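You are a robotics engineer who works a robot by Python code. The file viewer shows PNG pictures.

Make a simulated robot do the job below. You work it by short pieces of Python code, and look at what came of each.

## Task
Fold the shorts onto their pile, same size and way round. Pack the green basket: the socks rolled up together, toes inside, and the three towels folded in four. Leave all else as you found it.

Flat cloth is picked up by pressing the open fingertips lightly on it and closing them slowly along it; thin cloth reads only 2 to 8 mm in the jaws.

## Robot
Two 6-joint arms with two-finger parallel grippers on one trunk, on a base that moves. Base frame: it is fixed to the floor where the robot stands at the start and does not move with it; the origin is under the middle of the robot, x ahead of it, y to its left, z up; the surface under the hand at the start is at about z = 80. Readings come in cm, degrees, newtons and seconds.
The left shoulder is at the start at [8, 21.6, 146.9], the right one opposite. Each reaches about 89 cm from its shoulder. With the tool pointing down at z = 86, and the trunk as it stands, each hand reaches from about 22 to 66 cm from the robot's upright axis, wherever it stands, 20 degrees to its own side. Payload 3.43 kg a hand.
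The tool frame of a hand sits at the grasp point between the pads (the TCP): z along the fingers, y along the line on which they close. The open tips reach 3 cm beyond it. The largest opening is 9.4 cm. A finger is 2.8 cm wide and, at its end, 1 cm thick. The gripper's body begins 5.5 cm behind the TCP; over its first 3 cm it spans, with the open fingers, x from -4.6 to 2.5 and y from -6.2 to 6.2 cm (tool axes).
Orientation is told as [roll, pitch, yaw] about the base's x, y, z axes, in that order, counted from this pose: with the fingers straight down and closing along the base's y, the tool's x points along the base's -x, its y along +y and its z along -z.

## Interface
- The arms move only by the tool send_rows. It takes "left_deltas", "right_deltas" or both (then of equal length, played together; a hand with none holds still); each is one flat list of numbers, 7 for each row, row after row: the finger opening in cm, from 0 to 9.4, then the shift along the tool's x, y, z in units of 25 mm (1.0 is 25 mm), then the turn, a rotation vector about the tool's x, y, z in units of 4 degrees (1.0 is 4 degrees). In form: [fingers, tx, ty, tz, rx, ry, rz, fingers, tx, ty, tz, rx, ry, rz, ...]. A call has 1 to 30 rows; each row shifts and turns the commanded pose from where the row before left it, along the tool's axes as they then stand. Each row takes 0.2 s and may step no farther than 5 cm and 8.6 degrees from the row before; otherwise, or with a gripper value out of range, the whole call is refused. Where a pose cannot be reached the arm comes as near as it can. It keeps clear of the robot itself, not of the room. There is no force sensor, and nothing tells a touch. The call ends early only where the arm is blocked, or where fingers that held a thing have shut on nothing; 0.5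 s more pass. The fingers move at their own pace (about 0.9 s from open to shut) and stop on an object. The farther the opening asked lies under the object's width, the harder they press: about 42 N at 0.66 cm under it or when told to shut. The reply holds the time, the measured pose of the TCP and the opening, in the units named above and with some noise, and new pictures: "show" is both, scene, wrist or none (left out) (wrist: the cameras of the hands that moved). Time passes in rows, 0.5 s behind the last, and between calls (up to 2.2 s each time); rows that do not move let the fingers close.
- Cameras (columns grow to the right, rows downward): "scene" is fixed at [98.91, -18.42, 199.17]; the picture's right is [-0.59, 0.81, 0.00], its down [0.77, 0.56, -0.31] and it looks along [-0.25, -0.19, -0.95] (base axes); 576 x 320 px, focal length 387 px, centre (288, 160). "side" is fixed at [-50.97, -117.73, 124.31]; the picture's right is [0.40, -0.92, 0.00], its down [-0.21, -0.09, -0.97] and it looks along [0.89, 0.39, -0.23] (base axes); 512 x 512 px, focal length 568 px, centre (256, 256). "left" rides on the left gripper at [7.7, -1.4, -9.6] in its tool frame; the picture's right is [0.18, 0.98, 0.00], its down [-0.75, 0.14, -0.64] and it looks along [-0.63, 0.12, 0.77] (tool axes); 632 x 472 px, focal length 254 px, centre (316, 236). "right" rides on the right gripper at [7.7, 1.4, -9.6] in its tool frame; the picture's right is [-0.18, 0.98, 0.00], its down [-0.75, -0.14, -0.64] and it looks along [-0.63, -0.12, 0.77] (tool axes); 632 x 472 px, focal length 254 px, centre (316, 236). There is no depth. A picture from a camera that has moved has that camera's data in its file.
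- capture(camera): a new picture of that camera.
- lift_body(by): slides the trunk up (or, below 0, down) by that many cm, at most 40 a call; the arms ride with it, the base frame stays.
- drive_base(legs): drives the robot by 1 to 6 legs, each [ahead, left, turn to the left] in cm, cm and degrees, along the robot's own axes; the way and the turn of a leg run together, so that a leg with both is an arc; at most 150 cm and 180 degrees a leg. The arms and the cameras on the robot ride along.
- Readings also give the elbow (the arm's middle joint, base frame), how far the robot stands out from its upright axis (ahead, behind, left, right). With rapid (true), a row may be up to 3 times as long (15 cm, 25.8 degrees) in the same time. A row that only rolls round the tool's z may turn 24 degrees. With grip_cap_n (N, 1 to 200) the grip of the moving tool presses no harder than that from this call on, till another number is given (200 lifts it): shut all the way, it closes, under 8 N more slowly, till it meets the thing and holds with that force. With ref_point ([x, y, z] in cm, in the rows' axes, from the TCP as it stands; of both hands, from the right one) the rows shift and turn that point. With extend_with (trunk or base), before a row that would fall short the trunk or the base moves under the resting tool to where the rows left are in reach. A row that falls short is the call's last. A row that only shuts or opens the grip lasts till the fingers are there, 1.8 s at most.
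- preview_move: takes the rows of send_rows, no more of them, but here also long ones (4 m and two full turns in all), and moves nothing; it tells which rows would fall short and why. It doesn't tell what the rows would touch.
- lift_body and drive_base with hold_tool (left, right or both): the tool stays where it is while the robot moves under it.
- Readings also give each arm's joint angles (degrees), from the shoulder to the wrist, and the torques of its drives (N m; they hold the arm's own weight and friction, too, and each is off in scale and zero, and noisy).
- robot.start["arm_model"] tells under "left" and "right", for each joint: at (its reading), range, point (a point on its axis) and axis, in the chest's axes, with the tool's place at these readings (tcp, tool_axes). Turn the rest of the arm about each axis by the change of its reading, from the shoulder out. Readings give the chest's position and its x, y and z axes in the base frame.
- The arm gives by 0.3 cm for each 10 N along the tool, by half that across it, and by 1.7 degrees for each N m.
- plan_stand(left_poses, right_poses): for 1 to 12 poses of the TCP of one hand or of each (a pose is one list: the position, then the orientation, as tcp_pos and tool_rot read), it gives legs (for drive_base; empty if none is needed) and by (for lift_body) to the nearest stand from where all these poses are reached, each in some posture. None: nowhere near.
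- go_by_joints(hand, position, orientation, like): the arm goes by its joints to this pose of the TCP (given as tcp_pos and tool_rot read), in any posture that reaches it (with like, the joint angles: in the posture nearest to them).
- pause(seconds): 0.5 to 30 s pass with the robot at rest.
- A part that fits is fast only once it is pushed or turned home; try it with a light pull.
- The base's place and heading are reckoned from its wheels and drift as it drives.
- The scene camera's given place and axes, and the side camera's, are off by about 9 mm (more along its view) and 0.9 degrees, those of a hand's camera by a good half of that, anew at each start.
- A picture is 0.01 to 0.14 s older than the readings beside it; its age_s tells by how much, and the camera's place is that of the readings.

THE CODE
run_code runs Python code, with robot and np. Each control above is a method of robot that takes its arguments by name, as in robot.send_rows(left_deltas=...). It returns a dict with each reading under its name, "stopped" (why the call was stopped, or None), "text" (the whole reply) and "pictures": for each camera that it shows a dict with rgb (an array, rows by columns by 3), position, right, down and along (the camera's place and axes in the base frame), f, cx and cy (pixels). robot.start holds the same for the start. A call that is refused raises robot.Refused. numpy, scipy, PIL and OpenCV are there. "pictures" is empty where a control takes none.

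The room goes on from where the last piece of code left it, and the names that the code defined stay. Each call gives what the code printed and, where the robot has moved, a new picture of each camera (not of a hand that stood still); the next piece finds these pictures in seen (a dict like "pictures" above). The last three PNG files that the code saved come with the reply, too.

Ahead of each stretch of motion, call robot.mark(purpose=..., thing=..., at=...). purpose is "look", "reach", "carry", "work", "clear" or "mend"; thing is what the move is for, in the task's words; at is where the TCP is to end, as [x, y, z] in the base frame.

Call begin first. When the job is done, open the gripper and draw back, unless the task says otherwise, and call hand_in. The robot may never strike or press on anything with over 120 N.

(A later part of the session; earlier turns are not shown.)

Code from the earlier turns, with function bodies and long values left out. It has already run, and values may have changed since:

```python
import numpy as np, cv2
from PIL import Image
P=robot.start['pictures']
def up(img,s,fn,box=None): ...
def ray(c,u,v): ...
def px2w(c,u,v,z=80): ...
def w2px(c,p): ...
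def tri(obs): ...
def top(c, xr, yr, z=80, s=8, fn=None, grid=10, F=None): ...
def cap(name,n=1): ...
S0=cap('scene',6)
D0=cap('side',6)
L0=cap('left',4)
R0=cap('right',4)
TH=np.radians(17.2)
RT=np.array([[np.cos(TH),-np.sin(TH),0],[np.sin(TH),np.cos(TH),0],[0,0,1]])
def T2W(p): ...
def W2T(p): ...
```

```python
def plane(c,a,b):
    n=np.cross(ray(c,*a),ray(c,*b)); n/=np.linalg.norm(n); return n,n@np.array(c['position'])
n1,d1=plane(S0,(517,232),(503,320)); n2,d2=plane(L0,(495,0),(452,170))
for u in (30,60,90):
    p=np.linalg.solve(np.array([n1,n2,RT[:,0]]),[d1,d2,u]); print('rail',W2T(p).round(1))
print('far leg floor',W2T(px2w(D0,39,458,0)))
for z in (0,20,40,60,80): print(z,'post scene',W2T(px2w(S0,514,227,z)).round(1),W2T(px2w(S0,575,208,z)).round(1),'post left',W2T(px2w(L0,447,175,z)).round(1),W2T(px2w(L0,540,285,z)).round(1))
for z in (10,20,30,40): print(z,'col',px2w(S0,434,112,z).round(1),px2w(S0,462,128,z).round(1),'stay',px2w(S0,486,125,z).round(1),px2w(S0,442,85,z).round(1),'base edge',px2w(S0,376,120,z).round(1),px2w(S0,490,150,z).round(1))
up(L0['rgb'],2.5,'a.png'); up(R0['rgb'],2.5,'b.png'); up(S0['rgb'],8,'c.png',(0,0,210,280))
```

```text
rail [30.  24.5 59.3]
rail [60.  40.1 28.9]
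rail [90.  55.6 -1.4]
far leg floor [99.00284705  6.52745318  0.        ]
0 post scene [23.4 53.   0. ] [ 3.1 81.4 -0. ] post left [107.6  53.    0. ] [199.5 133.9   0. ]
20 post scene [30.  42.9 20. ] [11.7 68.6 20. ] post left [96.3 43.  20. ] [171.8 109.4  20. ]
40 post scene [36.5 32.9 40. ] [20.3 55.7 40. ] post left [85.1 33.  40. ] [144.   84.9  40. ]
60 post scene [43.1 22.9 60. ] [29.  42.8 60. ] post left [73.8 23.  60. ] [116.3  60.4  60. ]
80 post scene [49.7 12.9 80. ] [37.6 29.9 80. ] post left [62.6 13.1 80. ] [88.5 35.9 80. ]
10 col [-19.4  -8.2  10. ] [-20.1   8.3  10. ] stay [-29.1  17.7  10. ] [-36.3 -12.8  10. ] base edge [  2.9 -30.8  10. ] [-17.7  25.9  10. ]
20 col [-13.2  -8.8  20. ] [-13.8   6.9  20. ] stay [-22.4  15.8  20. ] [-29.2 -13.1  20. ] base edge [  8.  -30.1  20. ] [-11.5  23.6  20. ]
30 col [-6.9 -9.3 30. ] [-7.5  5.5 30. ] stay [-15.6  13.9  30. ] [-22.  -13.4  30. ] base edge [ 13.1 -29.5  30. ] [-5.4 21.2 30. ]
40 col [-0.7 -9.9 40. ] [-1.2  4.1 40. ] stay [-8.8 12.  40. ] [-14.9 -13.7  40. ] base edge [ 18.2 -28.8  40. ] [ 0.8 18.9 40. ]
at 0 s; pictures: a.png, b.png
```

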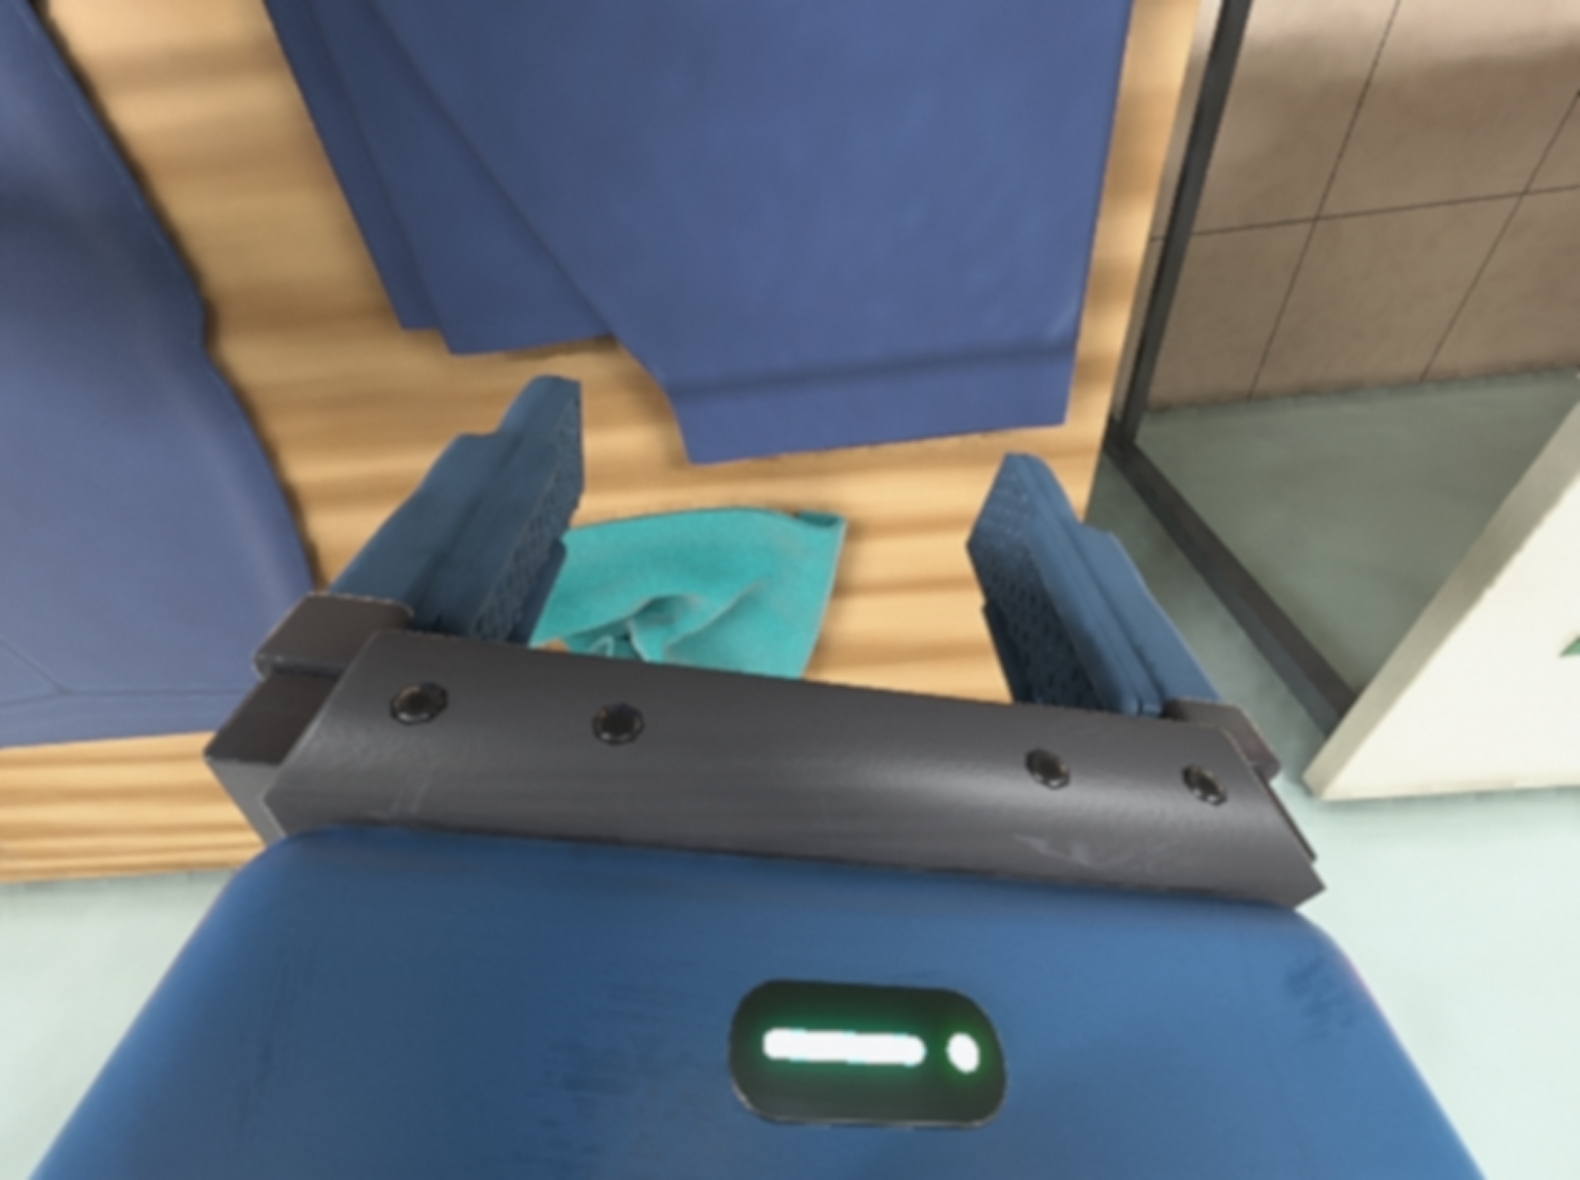

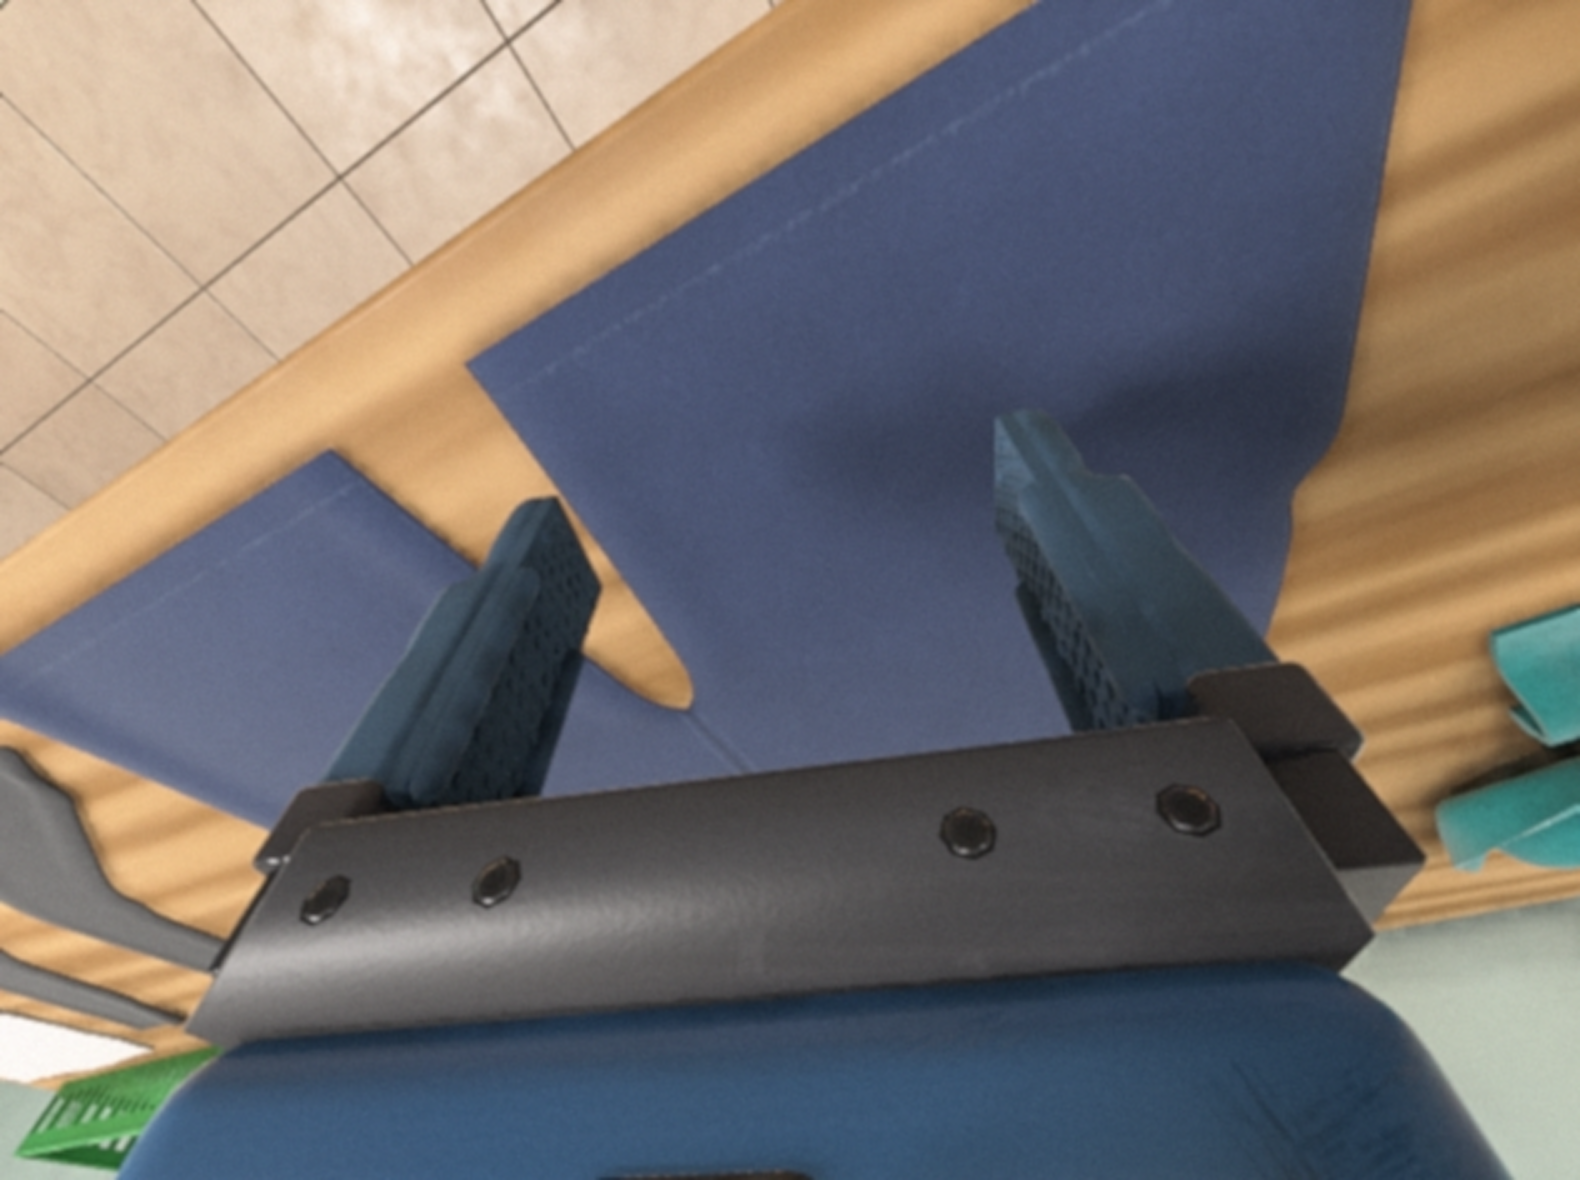

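```python
from scipy.spatial.transform import Rotation as Ro, Slerp
from scipy.optimize import least_squares
R0T=np.diag([-1.,1,-1])
def rpy2R(r): return Ro.from_euler('xyz',r,degrees=True).as_matrix()@R0T
def R2rpy(R): return Ro.from_matrix(R@R0T.T).as_euler('xyz',degrees=True)
AM=robot.start['arm_model']
def rotm(a,t):
    a=np.asarray(a,float); n=np.linalg.norm(a)
    if n<1e-6: return np.eye(3)
    a=a/n; K=np.array([[0,-a[2],a[1]],[a[2],0,-a[0]],[-a[1],a[0],0]])
    return np.eye(3)+np.sin(t)*K+(1-np.cos(t))*K@K
def fk(h,q):
    m=AM[h]; R=np.eye(3); t=np.zeros(3); pts=[]; axs=[]
    for i in range(7):
        p=np.array(m['point'][i]); a=np.array(m['axis'][i])
        pts.append(R@p+t); axs.append(R@a)
        Ri=rotm(a,np.radians(q[i]-m['at'][i])); ti=p-Ri@p
        t=R@ti+t; R=R@Ri
    return R@np.array(m['tcp'])+t, R@np.array(m['tool_axes']).T, np.array(pts), np.array(axs)
st=robot.start
for h,c in (('left',L0),('right',R0)):
    p=np.array(st[h+'_tcp_pos']); R=rpy2R(st[h+'_tool_rot'])
    print(h,fk(h,st[h+'_joint angles'])[0]+st['chest position'],p)
    for sy in (-1,1):
        for sx in (-1,1):
            w=p+R@np.array([sx*1.4,sy*4.7,3.0])
            print(sy,sx,(w2px(c,w)*2.5).round(0), 'scene',w2px(S0,w).round(1),'side',w2px(D0,w).round(1))
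up(S0['rgb'],12,'a.png',(305,70,385,150))
up(D0['rgb'],12,'b.png',(60,205,150,295))
up(S0['rgb'],12,'c.png',(455,155,545,235))
```

```text
left [ 51.28850339  12.39169106 101.86522566] [ 51.32  12.35 101.82]
-1 -1 [590. 515.] scene [471.3 200.5] side [-26.1 223.7]
-1 1 [588. 404.] scene [476.3 192.1] side [-35.4 225.5]
1 -1 [967. 572.] scene [503.7 221.6] side [-51.7 221.3]
1 1 [1012.  477.] scene [508.5 212.9] side [-61.1 223. ]
right [ 50.93209311 -34.20774108  92.80975637] [ 51.   -34.18  92.81]
-1 -1 [618. 575.] scene [323.8 118.1] side [122.8 276.6]
-1 1 [574. 480.] scene [329.  111.4] side [115.3 279.6]
1 -1 [996. 517.] scene [349.3 134.8] side [ 90.1 272.4]
1 1 [999. 407.] scene [354.4 128. ] side [ 82.1 275.2]
at 0 s; pictures: a.png, b.png, c.png
```

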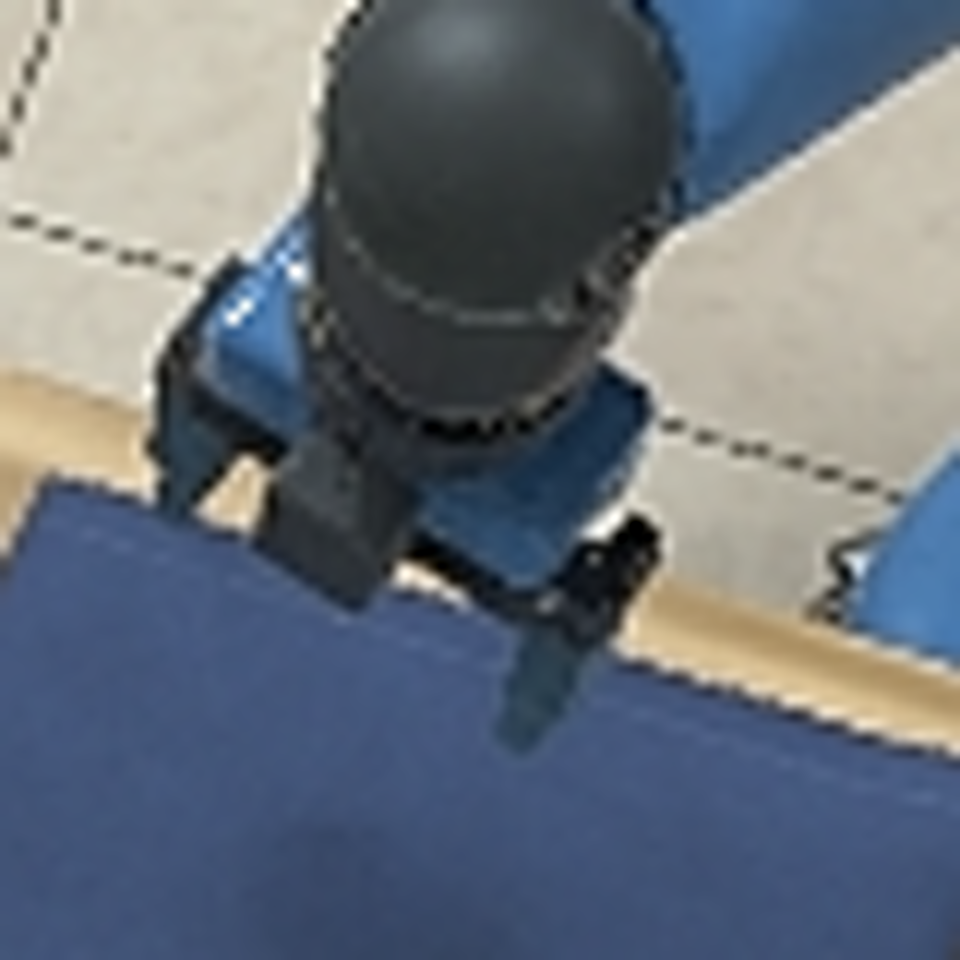

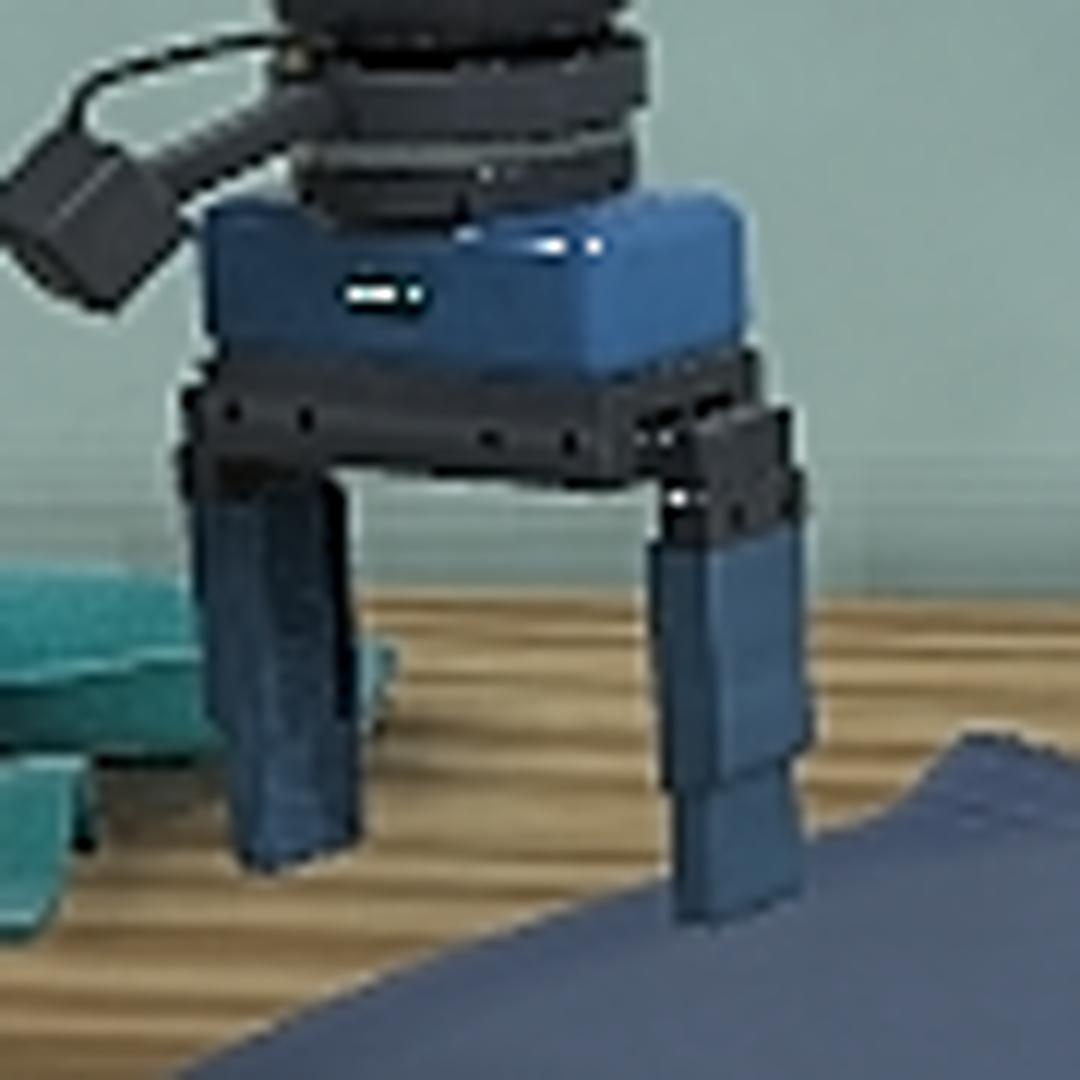

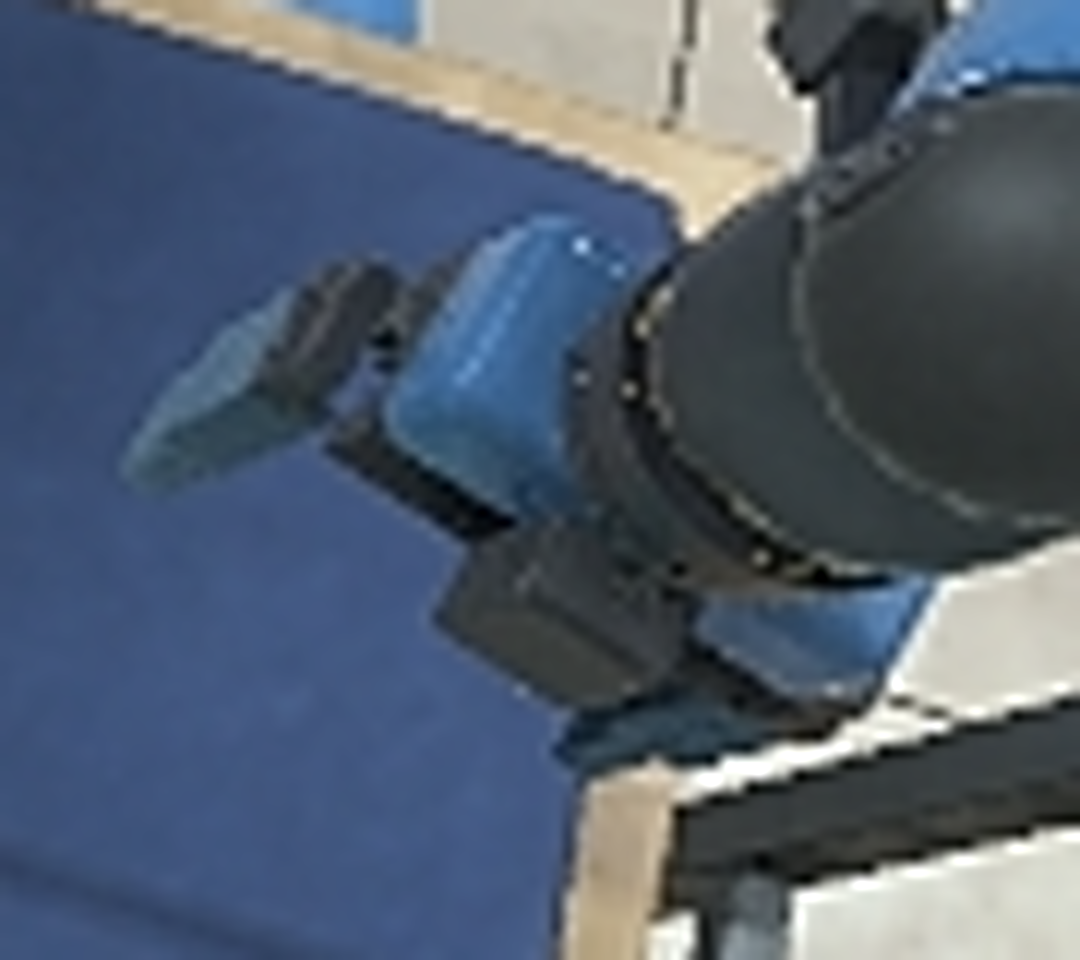

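```python
def top(c,xr,yr,z=80,s=8,fn=None,grid=10,F=T2W):
    xs=xr[1]-np.arange(int((xr[1]-xr[0])*s))/s; ys=yr[1]-np.arange(int((yr[1]-yr[0])*s))/s
    X,Y=np.meshgrid(xs,ys,indexing='ij')
    p=np.stack([X,Y,np.full_like(X,z)],-1)
    if F is not None: p=F(p)
    uv=(w2px(c,p)-0.5).astype(np.float32)
    a=(p-np.array(c['position']))@np.array(c['along'])
    uv[a<0.1]=-100
    im=cv2.remap(np.ascontiguousarray(c['rgb']),uv[...,0],uv[...,1],cv2.INTER_CUBIC)
    if grid:
        ov=im.copy()
        gx=np.arange(np.ceil(xr[0]/grid)*grid,xr[1],grid); gy=np.arange(np.ceil(yr[0]/grid)*grid,yr[1],grid)
        for x in gx:
            r=int(round((xr[1]-x)*s)); cv2.line(ov,(0,r),(im.shape[1],r),(255,255,0),1)
        for y in gy:
            r=int(round((yr[1]-y)*s)); cv2.line(ov,(r,0),(r,im.shape[0]),(255,255,0),1)
        im=cv2.addWeighted(im,0.7,ov,0.3,0)
        for x in gx:
            r=int(round((xr[1]-x)*s)); cv2.putText(im,'%g'%x,(2,r-2),0,0.5,(255,0,255),1,cv2.LINE_AA)
        for y in gy:
            r=int(round((yr[1]-y)*s)); cv2.putText(im,'%g'%y,(r+2,14),0,0.5,(255,0,255),1,cv2.LINE_AA)
    if fn: Image.fromarray(im).save(fn)
    return im
def adj(c,x):
    B=np.array([c['right'],c['down'],c['along']]).T
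    B2=B@Ro.from_rotvec(np.radians(x[3:6])).as_matrix()
    d=dict(c); d['position']=np.array(c['position'])+B@x[:3]; d['right'],d['down'],d['along']=B2.T
    return d
s3=lambda u,v:('scene',u/3,v/3); d3=lambda u,v:('side',u/3,v/3+150); l25=lambda u,v:('left',u/2.5,v/2.5); r25=lambda u,v:('right',u/2.5,v/2.5)
OBS={ # name: (height above table prior, sigma, obs)
'A':(0.6,0.3,[s3(928,329),d3(413,527),r25(467,363)]),
'B':(0.6,0.3,[s3(866,311),d3(510,531),r25(331,450)]),
'C':(0.6,0.3,[s3(843,470),d3(525,453),r25(685,709)]),
'D':(0.6,0.4,[s3(1172,406),d3(63,512)]),
'E':(0.6,0.4,[s3(637,235),d3(886,540)]),
'F':(1.5,1,[s3(930,793),d3(425,348)]),
'G':(1.5,1,[s3(563,663),d3(792,364)]),
'H':(0.8,0.5,[s3(1101,555),r25(1294,492),l25(206,347)]),
't1':(0.4,0.4,[s3(1141,706),r25(1492,632),d3(193,398)]),
't2':(0.8,1,[s3(1362,779),l25(845,515)]),
'p1':(3,3,[s3(1298,692),l25(692,463)]),
'p2':(3,3,[s3(1493,764),l25(1064,423)]),
'p3':(3,3,[s3(1221,597),l25(452,352),d3(72,413)]),
'p4':(2,3,[s3(1204,586),l25(402,328),d3(88,422)]),
'wc':(0.7,0.3,[s3(767,670),l25(66,692)]),
'c1':(0.7,0.5,[s3(357,465),d3(1100,406)]),'c2':(0.7,0.5,[s3(291,447),d3(1185,412)]),
'c3':(0.7,0.5,[s3(186,400),d3(1340,415)]),'c4':(0.7,0.5,[s3(127,376),d3(1430,423)]),
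'toe1':(0.4,0.4,[s3(597,256),d3(935,529)]),'toe2':(0.4,0.4,[s3(453,221),d3(1171,531)]),
'w1':(0.3,0.3,[s3(64,397),d3(1479,411)]),
'b1':(8,4,[s3(200,472),d3(1222,330)]),'b2':(8,4,[s3(72,716),d3(1187,272)]),'b3':(0,0.4,[s3(236,490),d3(1215,398)]),
}
def tp(h,x,y,z=3.0): return np.array(st[h+'_tcp_pos'])+rpy2R(st[h+'_tool_rot'])@np.array([x,y,z])
KN=[(tp('left',1.4,-4.7),l25(580,380)),(tp('left',-1.4,-4.7),l25(583,490)),(tp('left',1.4,4.7),l25(1005,455)),(tp('left',-1.4,4.7),l25(968,545)),
(tp('right',1.4,-4.7),r25(556,497)),(tp('right',-1.4,-4.7),r25(601,587)),(tp('right',1.4,4.7),r25(996,418)),(tp('right',-1.4,4.7),r25(997,530)),
(tp('right',1.4,4.7),('side',82.3,277.7)),(tp('right',-1.4,4.7),('side',90,275.4)),(tp('right',1.4,-4.7),('side',116.4,281.8)),
(tp('right',-1.4,5.2),('scene',348.2,132.7)),(tp('right',-1.4,-5.2),('scene',319.7,113.3)),(tp('left',-1.4,-5.2),('scene',466.7,195.2)),(tp('left',-1.4,4.7),('scene',501.2,217.5))]
C0={'scene':S0,'side':D0,'left':L0,'right':R0}; cn=list(C0); names=list(OBS)
def res(x):
    cs={k:adj(C0[k],x[6*i:6*i+6]) for i,k in enumerate(cn)}; zt=x[24]; r=[]
    for i,k in enumerate(cn):
        s=1 if i<2 else 0.55
        r+=list(x[6*i:6*i+6]/(s*np.array([.55,.55,.9,.55,.55,.55])))
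    r.append((zt-80)/0.5)
    for j,nm in enumerate(names):
        p=x[25+3*j:28+3*j]; h,sg,ob=OBS[nm]
        r.append((p[2]-zt-h)/sg)
        for k,u,v in ob: r+=list((w2px(cs[k],p)-[u,v])/(0.8 if k in('scene','side') else 1.3))
    for p,(k,u,v) in KN: r+=list((w2px(cs[k],p)-[u,v])/(0.8 if k in('scene','side') else 2))
    return np.array(r)
x0=np.r_[np.zeros(24),80,np.concatenate([px2w(S0,*OBS[n][2][0][1:],80+OBS[n][0]) for n in names])]
sol=least_squares(res,x0,loss='soft_l1'); x=sol.x
CAL={k:x[6*i:6*i+6] for i,k in enumerate(cn)}
print({k:v.round(2) for k,v in CAL.items()},'zt',x[24],'cost',sol.cost,len(sol.fun), np.sqrt(np.linalg.inv(sol.jac.T@sol.jac)[24,24]))
for j,nm in enumerate(names): print(nm,W2T(x[25+3*j:28+3*j]).round(1))
top(adj(S0,CAL['scene']),(15,115),(-180,20),z=x[24]+0.5,s=8,fn='t1.png')
```

```text
{'scene': array([ 0.14,  0.03,  0.37, -0.47,  0.36,  0.31]), 'side': array([ 0.57, -0.33,  0.19, -0.07, -0.28,  0.53]), 'left': array([ 0.18,  0.55, -0.08, -0.02, -0.24,  0.06]), 'right': array([ 0.2 , -0.35,  0.49, -0.03,  0.01,  0.28])} zt 79.73554609491353 cost 21.263690599959624 194 0.17844048496103157
A [ 33.7 -57.2  80.3]
B [ 33.8 -64.5  80.1]
C [ 52.4 -60.9  80.3]
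D [ 34.  -29.2  80.4]
E [ 33.4 -92.5  80.5]
F [ 81.7 -42.3  81.6]
G [ 81.3 -80.9  80.9]
H [ 52.8 -32.5  80.3]
t1 [ 66.4 -24.2  80.1]
t2 [66.4 -1.8 80.3]
p1 [60.8 -9.8 82.1]
p2 [61.1  9.6 81.8]
p3 [ 53.8 -19.4  82.3]
p4 [ 52.7 -21.5  81.8]
wc [ 75.3 -61.2  80.4]
c1 [  68.8 -110.3   80.7]
c2 [  69.2 -118.    80.3]
c3 [  68.1 -131.4   80.6]
c4 [  67.5 -139.1   80.3]
toe1 [ 37.1 -96.   80.1]
toe2 [  38.3 -113.3   80.1]
w1 [  72.  -144.5   80.1]
b1 [  75.6 -121.9   86.5]
b2 [ 101.3 -121.6   86.6]
b3 [  75.4 -121.6   79.9]
at 0 s; pictures: t1.png
```

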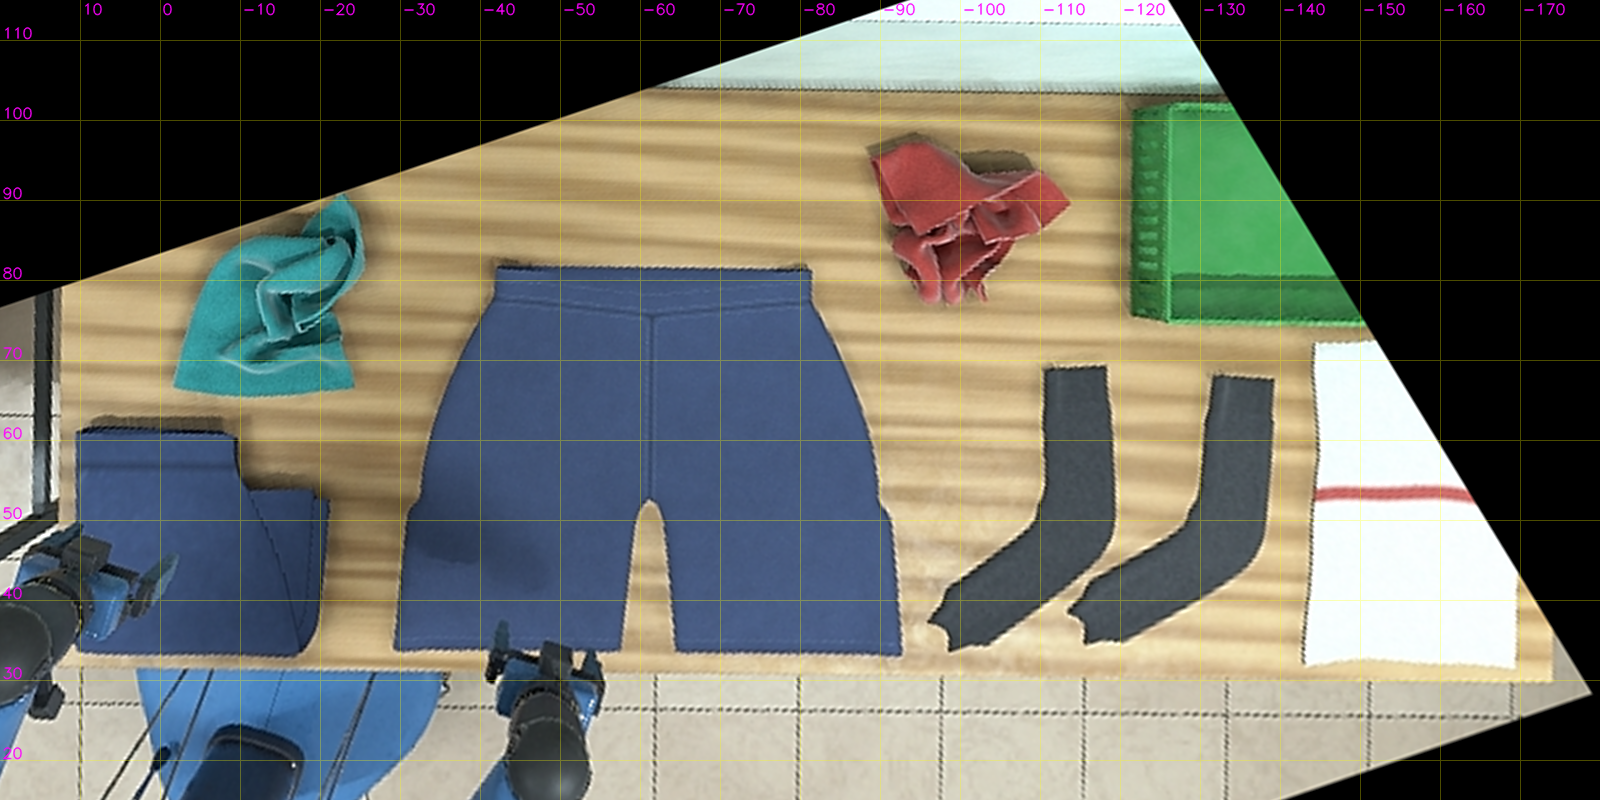

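```python
TH=np.radians(16.7)
RT=np.array([[np.cos(TH),-np.sin(TH),0],[np.sin(TH),np.cos(TH),0],[0,0,1]])
ZT=79.75
Sc=adj(S0,CAL['scene'])
up(S0['rgb'],8,'a.png',(370,0,576,170))
up(D0['rgb'],14,'b.png',(0,265,70,320))
for j,nm in enumerate(names): print(nm,W2T(x[25+3*j:28+3*j]).round(1),end='; ')
```

```text
A [ 34.2 -56.9  80.3]; B [ 34.3 -64.2  80.1]; C [ 52.9 -60.5  80.3]; D [ 34.2 -28.9  80.4]; E [ 34.2 -92.2  80.5]; F [ 82.  -41.6  81.6]; G [ 82.  -80.2  80.9]; H [ 53.  -32.   80.3]; t1 [ 66.6 -23.6  80.1]; t2 [66.4 -1.2 80.3]; p1 [60.9 -9.3 82.1]; p2 [61.1 10.1 81.8]; p3 [ 54.  -19.   82.3]; p4 [ 52.9 -21.   81.8]; wc [ 75.8 -60.6  80.4]; c1 [  69.8 -109.7   80.7]; c2 [  70.2 -117.4   80.3]; c3 [  69.2 -130.8   80.6]; c4 [  68.8 -138.5   80.3]; toe1 [ 38.  -95.7  80.1]; toe2 [  39.3 -113.    80.1]; w1 [  73.2 -143.8   80.1]; b1 [  76.7 -121.2   86.5]; b2 [ 102.3 -120.7   86.6]; b3 [  76.5 -120.9   79.9];
at 0 s; pictures: a.png, b.png
```

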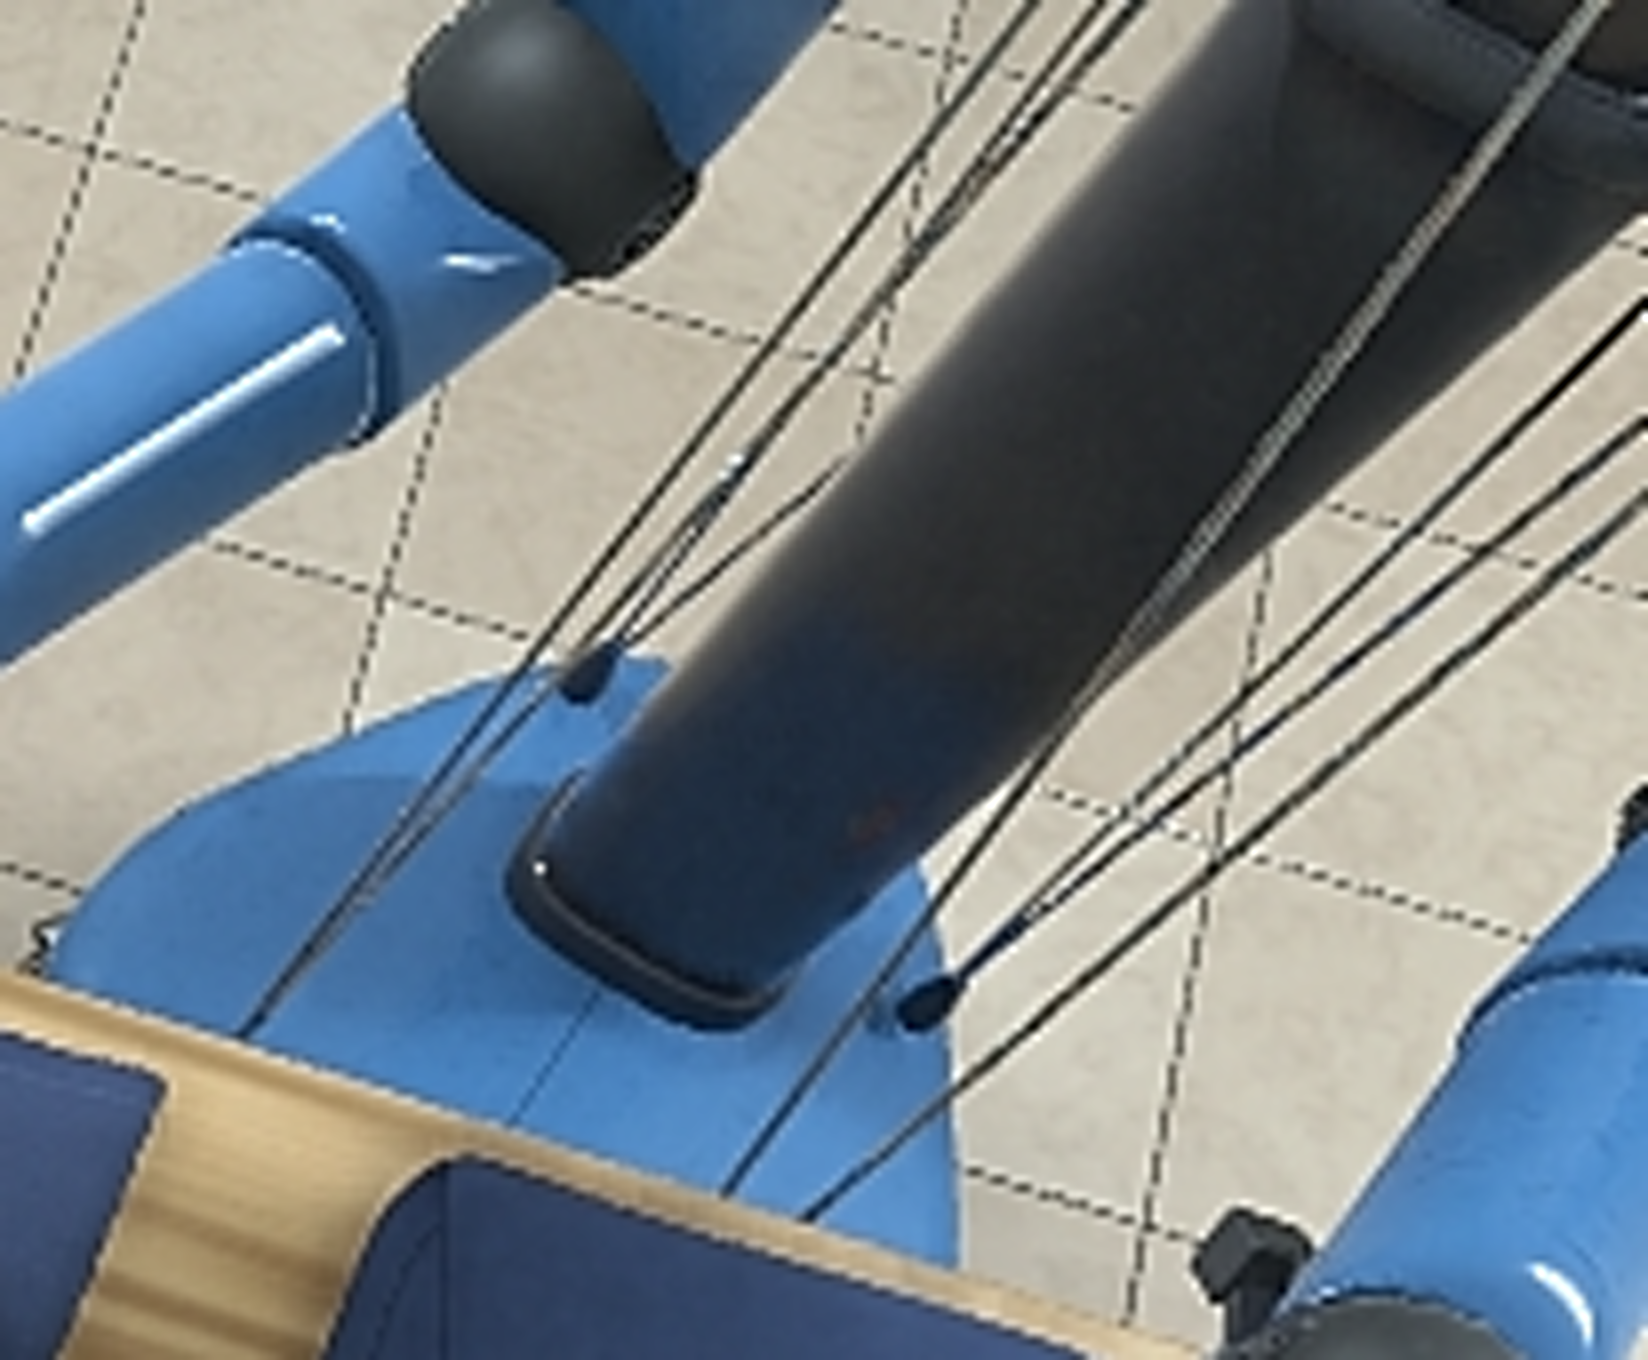

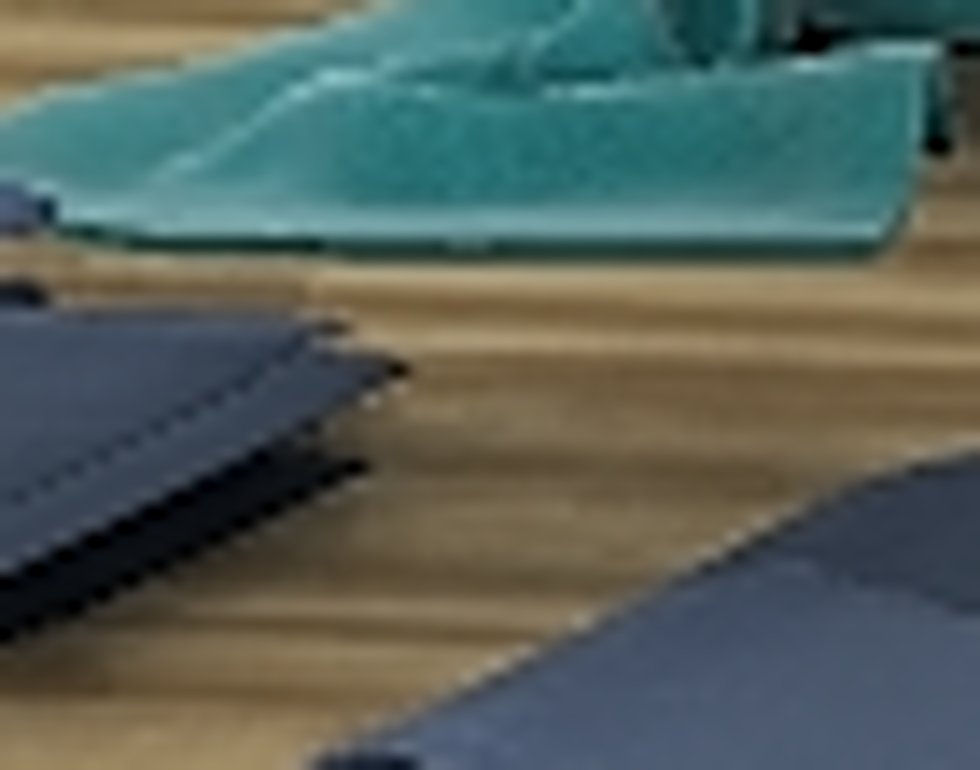

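```python
f8=lambda u,v:(370+u/8,v/8)
Rl={'R1':((245,1035),(1035,0)),'R2':((255,1035),(1100,0)),'R3':((600,660),(1140,0)),'R4':((625,640),(850,460))}
Ll={'L1':((725,1195),(1600,0)),'L2':((805,1218),(1648,495)),'L3':((950,985),(1648,315)),'L4':((950,985),(1648,425))}
for a,b in (('R1','L2'),('R2','L1'),('R1','L1'),('R2','L2'),('R3','L3'),('R3','L4'),('R4','L3')):
    n1,d1=plane(Sc,f8(*Rl[a][0]),f8(*Rl[a][1])); n2,d2=plane(Sc,f8(*Ll[b][0]),f8(*Ll[b][1])); n1=n1*[1,-1,1]
    print(a,b,[np.linalg.solve(np.array([n1,n2,[0,0,1]]),[d1,d2,z]).round(1) for z in (30,80,120)])
# analytic IK in the chest frame
def wrap(a): return (a+180)%360-180
JI=[0,1,3,4,5,6]
def ik(h,p,R,q0,it=40):
    q=np.array(q0,float); rg=np.array(AM[h]['range'])
    for k in range(it):
        pp,RR,pts,axs=fk(h,q)
        e=np.r_[p-pp,20*Ro.from_matrix(R@RR.T).as_rotvec()]
        if np.linalg.norm(e)<0.02: break
        J=np.array([np.r_[np.cross(axs[i],pp-pts[i]),20*axs[i]] for i in JI]).T
        dq=np.degrees(np.linalg.solve(J.T@J+1.0*np.eye(6),J.T@e))
        m=np.abs(dq).max()
        if m>25: dq*=25/m
        q[JI]+=dq; q=np.clip(q,rg[:,0],rg[:,1])
    pp,RR,pts,axs=fk(h,q)
    e=np.r_[p-pp,20*Ro.from_matrix(R@RR.T).as_rotvec()]
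    return q,np.linalg.norm(e),pts
import time; t=time.time()
print(ik('left',np.array([60,10,-60.]),rpy2R([0,0,0]),AM['left']['at']),time.time()-t)
for h in ('left','right'):
    P_=np.array(AM[h]['point']); print(np.linalg.norm(P_[3]-P_[1]),np.linalg.norm(P_[5]-P_[3]),np.linalg.norm(P_[5]-AM[h]['tcp']))
print(robot.plan_stand(left_poses=[list(T2W([36,-30,82.7]))+[0,0,16.7],list(T2W([36,-90,84]))+[0,0,16.7]],right_poses=[list(T2W([79,-42,82.7]))+[0,0,16.7],list(T2W([79,-79,84]))+[0,0,16.7]]))
```

```text
R1 L2 [array([ 6.7, 15.3, 30. ]), array([ 0.1, 14.6, 80. ]), array([ -5.1,  14.1, 120. ])]
R2 L1 [array([-12.7,  13.2,  30. ]), array([-56.7,   8.8,  80. ]), array([-91.8,   5.4, 120. ])]
R1 L1 [array([-23.2,  13.9,  30. ]), array([-84.9,  10.7,  80. ]), array([-134.3,    8.1,  120. ])]
R2 L2 [array([ 8.4, 14.8, 30. ]), array([ 4.2, 13.5, 80. ]), array([  0.9,  12.4, 120. ])]
R3 L3 [array([ 2.5, 12.6, 30. ]), array([-5.5, 11.4, 80. ]), array([-11.8,  10.5, 120. ])]
R3 L4 [array([-1.5, 12.3, 30. ]), array([-0.4, 11.8, 80. ]), array([  0.4,  11.4, 120. ])]
R4 L3 [array([-7.4, 14.8, 30. ]), array([ 1.8,  9.8, 80. ]), array([  9.2,   5.9, 120. ])]
(array([-1.25369090e+01,  3.44130685e+01,  0.00000000e+00,  4.07385138e+01,
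       -3.08854791e-03, -7.51547440e+01,  1.25393482e+01]), np.float64(0.005765273039562474), array([[ 7.96000000e+00,  2.15700000e+01,  1.02100000e+01],
       [ 7.96999969e+00,  2.15699296e+01,  1.99999999e-02],
       [ 1.39641942e+01,  2.02354024e+01, -8.94558246e+00],
       [ 3.09453490e+01,  1.64586386e+01, -2.77875552e+01],
       [ 3.96108980e+01,  1.45322262e+01, -3.39688897e+01],
       [ 5.99931871e+01,  9.99754491e+00, -3.94967427e+01],
       [ 5.99935531e+01,  9.99529511e+00, -4.64967709e+01]])) 0.009760141372680664
36.431471285140276 31.978550623816584 20.50009024370381
36.42644918187882 31.974141114344256 20.50002439022939
{'stopped': None, 'text': 'legs: None\nby: None', 'legs': None, 'by': None, 'pictures': {}}
at 0 s; pictures: scene, side
```

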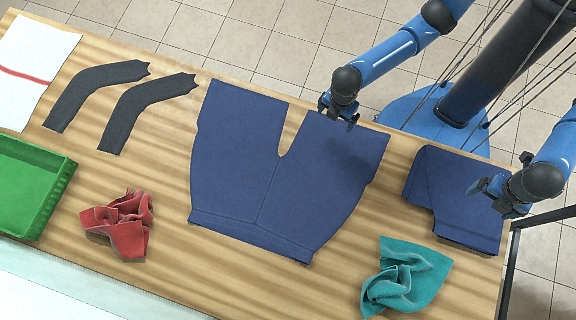

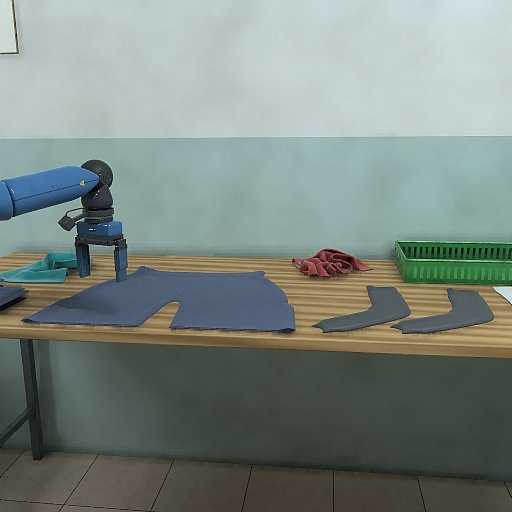

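```python
LU,LF,LW=36.43,31.975,20.5
def Rz(a): a=np.radians(a); return np.array([[np.cos(a),-np.sin(a),0],[np.sin(a),np.cos(a),0],[0,0,1]])
def Ry(a): a=np.radians(a); return np.array([[np.cos(a),0,np.sin(a)],[0,1,0],[-np.sin(a),0,np.cos(a)]])
def Rx(a): a=np.radians(a); return np.array([[1,0,0],[0,np.cos(a),-np.sin(a)],[0,np.sin(a),np.cos(a)]])
def aik(h,p,R):
    """chest frame; returns q, margin(deg/cm), points"""
    sg=1 if h=='left' else -1
    s=np.array([7.97,21.565*sg,0.02]); w=p-LW*R[:,2]; d=w-s
    r=np.hypot(d[0],d[1]); D=np.linalg.norm(d); az=np.degrees(np.arctan2(d[1],d[0]))
    reach=LU+LF-D; Dc=min(D,LU+LF-1e-3); Dc=max(Dc,6)
    g=np.degrees(np.arctan2(r,-d[2])); a=np.degrees(np.arccos(np.clip((LU**2+Dc**2-LF**2)/(2*LU*Dc),-1,1))); b=np.degrees(np.arccos(np.clip((LF**2+Dc**2-LU**2)/(2*LF*Dc),-1,1)))
    al=g-a; be=g+b; q2=al-5.83; q24=be+6.63; q4=q24-q2
    e=s+Rz(az)@np.array([LU*np.sin(np.radians(al)),0,-LU*np.cos(np.radians(al))])
    M=(Rz(az)@Ry(-q24)@R0T).T@R   # = Rz(a)Ry(b)Rz(c)
    b6=np.degrees(np.arccos(np.clip(M[2,2],-1,1))); a5=np.degrees(np.arctan2(M[1,2],M[0,2])); c7=np.degrees(np.arctan2(M[2,1],-M[2,0]))
    q=np.array([az*sg,q2,0,q4,-a5*sg,-b6,-c7*sg])
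    rg=np.array(AM[h]['range']); mg=np.minimum(q-rg[:,0],rg[:,1]-q); mg[2]=999
    return q,min(mg.min(),reach*5),dict(s=s,e=e,w=w,p=p,R=R,mg=mg,reach=reach)
for h in ('left','right'):
    for q in ([10,30,0,60,30,-70,40],[-30,5,0,100,-50,-100,-100]):
        p,R,_,_=fk(h,q); print(h,q,aik(h,p,R)[0].round(1))
def segd(a,b,c,d):
    t=np.linspace(0,1,9)[:,None]; A=a+(b-a)*t
    v=d-c; u=np.clip(((A-c)@v)/(v@v+1e-9),0,1)[:,None]
    return np.linalg.norm(A-(c+u*v),axis=1).min()
def caps(k):
    p,R=k['p'],k['R']
    return [(k['s'],k['e'],5.5),(k['e'],k['w'],5),(k['w'],p-R[:,2]*10,4.5),(p-R[:,2]*8-R[:,1]*4.5,p-R[:,2]*8+R[:,1]*4.5,4),(p+R@[7.7,0,-10],p+R@[4,0,-14],2.5),(p-R[:,2]*5,p+R[:,2]*1.5,2.2)]
def clear(k1,k2):
    return min(segd(a,b,c,d)-r1-r2 for a,b,r1 in caps(k1) for c,d,r2 in caps(k2))
def bodyclear(k):
    # rough chest and column
    out=[]
    for a,b,r in caps(k)[1:]:
        out.append(segd(a,b,np.array([-3,-6,-25.]),np.array([-3,6,-25.]))-r-13)
        out.append(segd(a,b,np.array([-8,0,-25.]),np.array([-8,0,-110.]))-r-12)
    return min(out)
def toC(stand,p,R):
    u,v,psi,zc=stand; M=Rz(-psi); return M@(np.asarray(p,float)-[u,v,zc]),M@R
def TR(yaw=0,fw=0,lf=0):
    """table-frame tool orientation: yaw about z, then fingers leaned forward (+u) by fw and to the left (+v) by lf"""
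    rv=np.radians([lf,-fw,0]); return Ro.from_rotvec(rv).as_matrix()@Rz(yaw)@R0T
print(TR(0,30,0)[:,2],TR(0,0,30)[:,2])
```

```text
left [10, 30, 0, 60, 30, -70, 40] [ 10.  30.   0.  60.  30. -70.  40.]
left [-30, 5, 0, 100, -50, -100, -100] [ -30.    5.    0.  100.  -50. -100. -100.]
right [10, 30, 0, 60, 30, -70, 40] [ 10.  30.   0.  60.  30. -70.  40.]
right [-30, 5, 0, 100, -50, -100, -100] [ -30.    5.    0.  100.  -50. -100. -100.]
[ 0.5        0.        -0.8660254] [ 0.         0.5       -0.8660254]
at 0 s; pictures: none, as the robot has not moved
```

```python
import itertools
def tipP(tip,R): return np.asarray(tip,float)-3*R[:,2]
def foldpts(th):
    t=np.radians(th)
    N=np.array([37,-60.5+29.5*np.cos(t),ZT+0.3+0.75*29.5*np.sin(t)])
    F=np.array([78.5,-60.8+17.5*np.cos(t),ZT+0.3+0.85*17.5*np.sin(t)])
    return N,F
def best(stand,near,th,tl):
    N,F=foldpts(th); far='left' if near=='right' else 'right'
    def cands(h,tip,opts):
        o=[]
        for fw,lf in opts:
            R=TR(0,fw,lf); q,m,k=aik(h,*toC(stand,tipP(tip,R),R))
            if m>2: 
                bc=bodyclear(k)
                if bc>0: o.append((fw,lf,m,k))
        return o
    cf=cands(far,F,tl[1])
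    if not cf: return -99,None
    cn_=cands(near,N,tl[0])
    if not cn_: return -99,None
    bb=(-99,None)
    for a in cn_[:4]:
        for b in cf[:3]:
            c=clear(a[3],b[3])
            if c>bb[0]: bb=(c,(a[:2],b[:2]))
    return bb
g0=([(0,0),(0,-15),(0,15),(0,-30)],[(0,0),(0,15),(0,-15),(12,0),(12,15)])
gm=([(0,0),(20,0),(0,-25),(0,25),(35,0),(25,25),(25,-25),(45,0)],[(0,0),(20,0),(35,0)])
ge=([(0,0),(0,20),(0,-20),(20,0)],[(0,0),(0,20),(0,-20),(20,0),(30,-20),(35,0)])
out=[]
t=time.time()
for near in ('right','left'):
  for u in (10,14):
    for v in range(-100,-15,8):
      for psi in range(-60,61,15):
        for zc in (150,142,134):
            s_=(u,v,psi,zc); r=[]
            for th,tl in ((0,g0),(180,ge),(90,gm),(45,gm),(135,gm)):
                c=best(s_,near,th,tl); r.append(c)
                if c[0]<-3: break
            if len(r)>=2: out.append((min(a[0] for a in r),near,s_,r))
print(time.time()-t)
out.sort(key=lambda a:-a[0])
for o in out[:12]: print(round(o[0],1),o[1],o[2],[(round(a[0],1),a[1]) for a in o[3]])
out.sort(key=lambda a:-a[3][0][0])
for o in out[:6]: print('start',o[1],o[2],[(round(a[0],1),a[1]) for a in o[3]])
```

```text
2.673436164855957
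3.8 left (14, -92, 60, 134) [(np.float64(26.7), ((0, 0), (12, 15))), (np.float64(3.8), ((0, -20), (0, -20))), (np.float64(17.3), ((45, 0), (20, 0))), (np.float64(30.8), ((35, 0), (0, 0))), (np.float64(5.7), ((25, -25), (20, 0)))]
3.3 right (14, -28, -60, 134) [(np.float64(3.3), ((0, 15), (0, -15))), (np.float64(27.7), ((20, 0), (30, -20))), (np.float64(17.6), ((45, 0), (20, 0))), (np.float64(6.2), ((25, 25), (20, 0))), (np.float64(31.5), ((35, 0), (0, 0)))]
2.5 right (10, -28, -60, 134) [(np.float64(2.5), ((0, 15), (0, -15))), (np.float64(27.7), ((20, 0), (30, -20))), (np.float64(18.5), ((45, 0), (0, 0))), (np.float64(4.8), ((25, 25), (20, 0))), (np.float64(27.1), ((25, 25), (20, 0)))]
-3.1 right (14, -68, 0, 142) [(np.float64(0.1), ((0, 15), (12, 15))), (np.float64(15.1), ((0, -20), (30, -20))), (np.float64(3.5), ((0, 25), (0, 0))), (np.float64(-3.1), ((0, -25), (0, 0)))]
-99 right (10, -68, 0, 134) [(np.float64(5.7), ((0, 15), (0, 0))), (np.float64(13.5), ((0, -20), (30, -20))), (-99, None)]
-99 right (10, -60, 0, 134) [(np.float64(6.0), ((0, 0), (0, 0))), (-99, None)]
-99 right (10, -52, 0, 134) [(np.float64(3.2), ((0, -15), (12, 15))), (-99, None)]
-99 right (10, -44, -15, 142) [(np.float64(4.2), ((0, 15), (12, 0))), (-99, None)]
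-99 right (10, -44, -15, 134) [(np.float64(6.6), ((0, 15), (0, 15))), (-99, None)]
-99 right (10, -44, 0, 134) [(np.float64(2.0), ((0, 15), (12, 0))), (-99, None)]
-99 right (10, -36, -45, 142) [(np.float64(7.6), ((0, 15), (0, 15))), (-99, None)]
-99 right (10, -36, -30, 142) [(np.float64(10.6), ((0, 15), (0, 0))), (-99, None)]
start left (10, -76, 45, 134) [(np.float64(31.5), ((0, -30), (0, 15))), (-99, None)]
start left (14, -68, 45, 142) [(np.float64(31.5), ((0, -30), (0, 15))), (-99, None)]
start left (10, -68, 45, 142) [(np.float64(31.5), ((0, -30), (0, 15))), (-99, None)]
start left (14, -60, 30, 142) [(np.float64(31.5), ((0, -30), (0, 15))), (-99, None)]
start left (14, -60, 45, 150) [(np.float64(31.5), ((0, -30), (0, 15))), (-99, None)]
start left (14, -76, 60, 134) [(np.float64(31.5), ((0, -30), (0, 15))), (-99, None)]
at 0 s; pictures: none, as the robot has not moved
```

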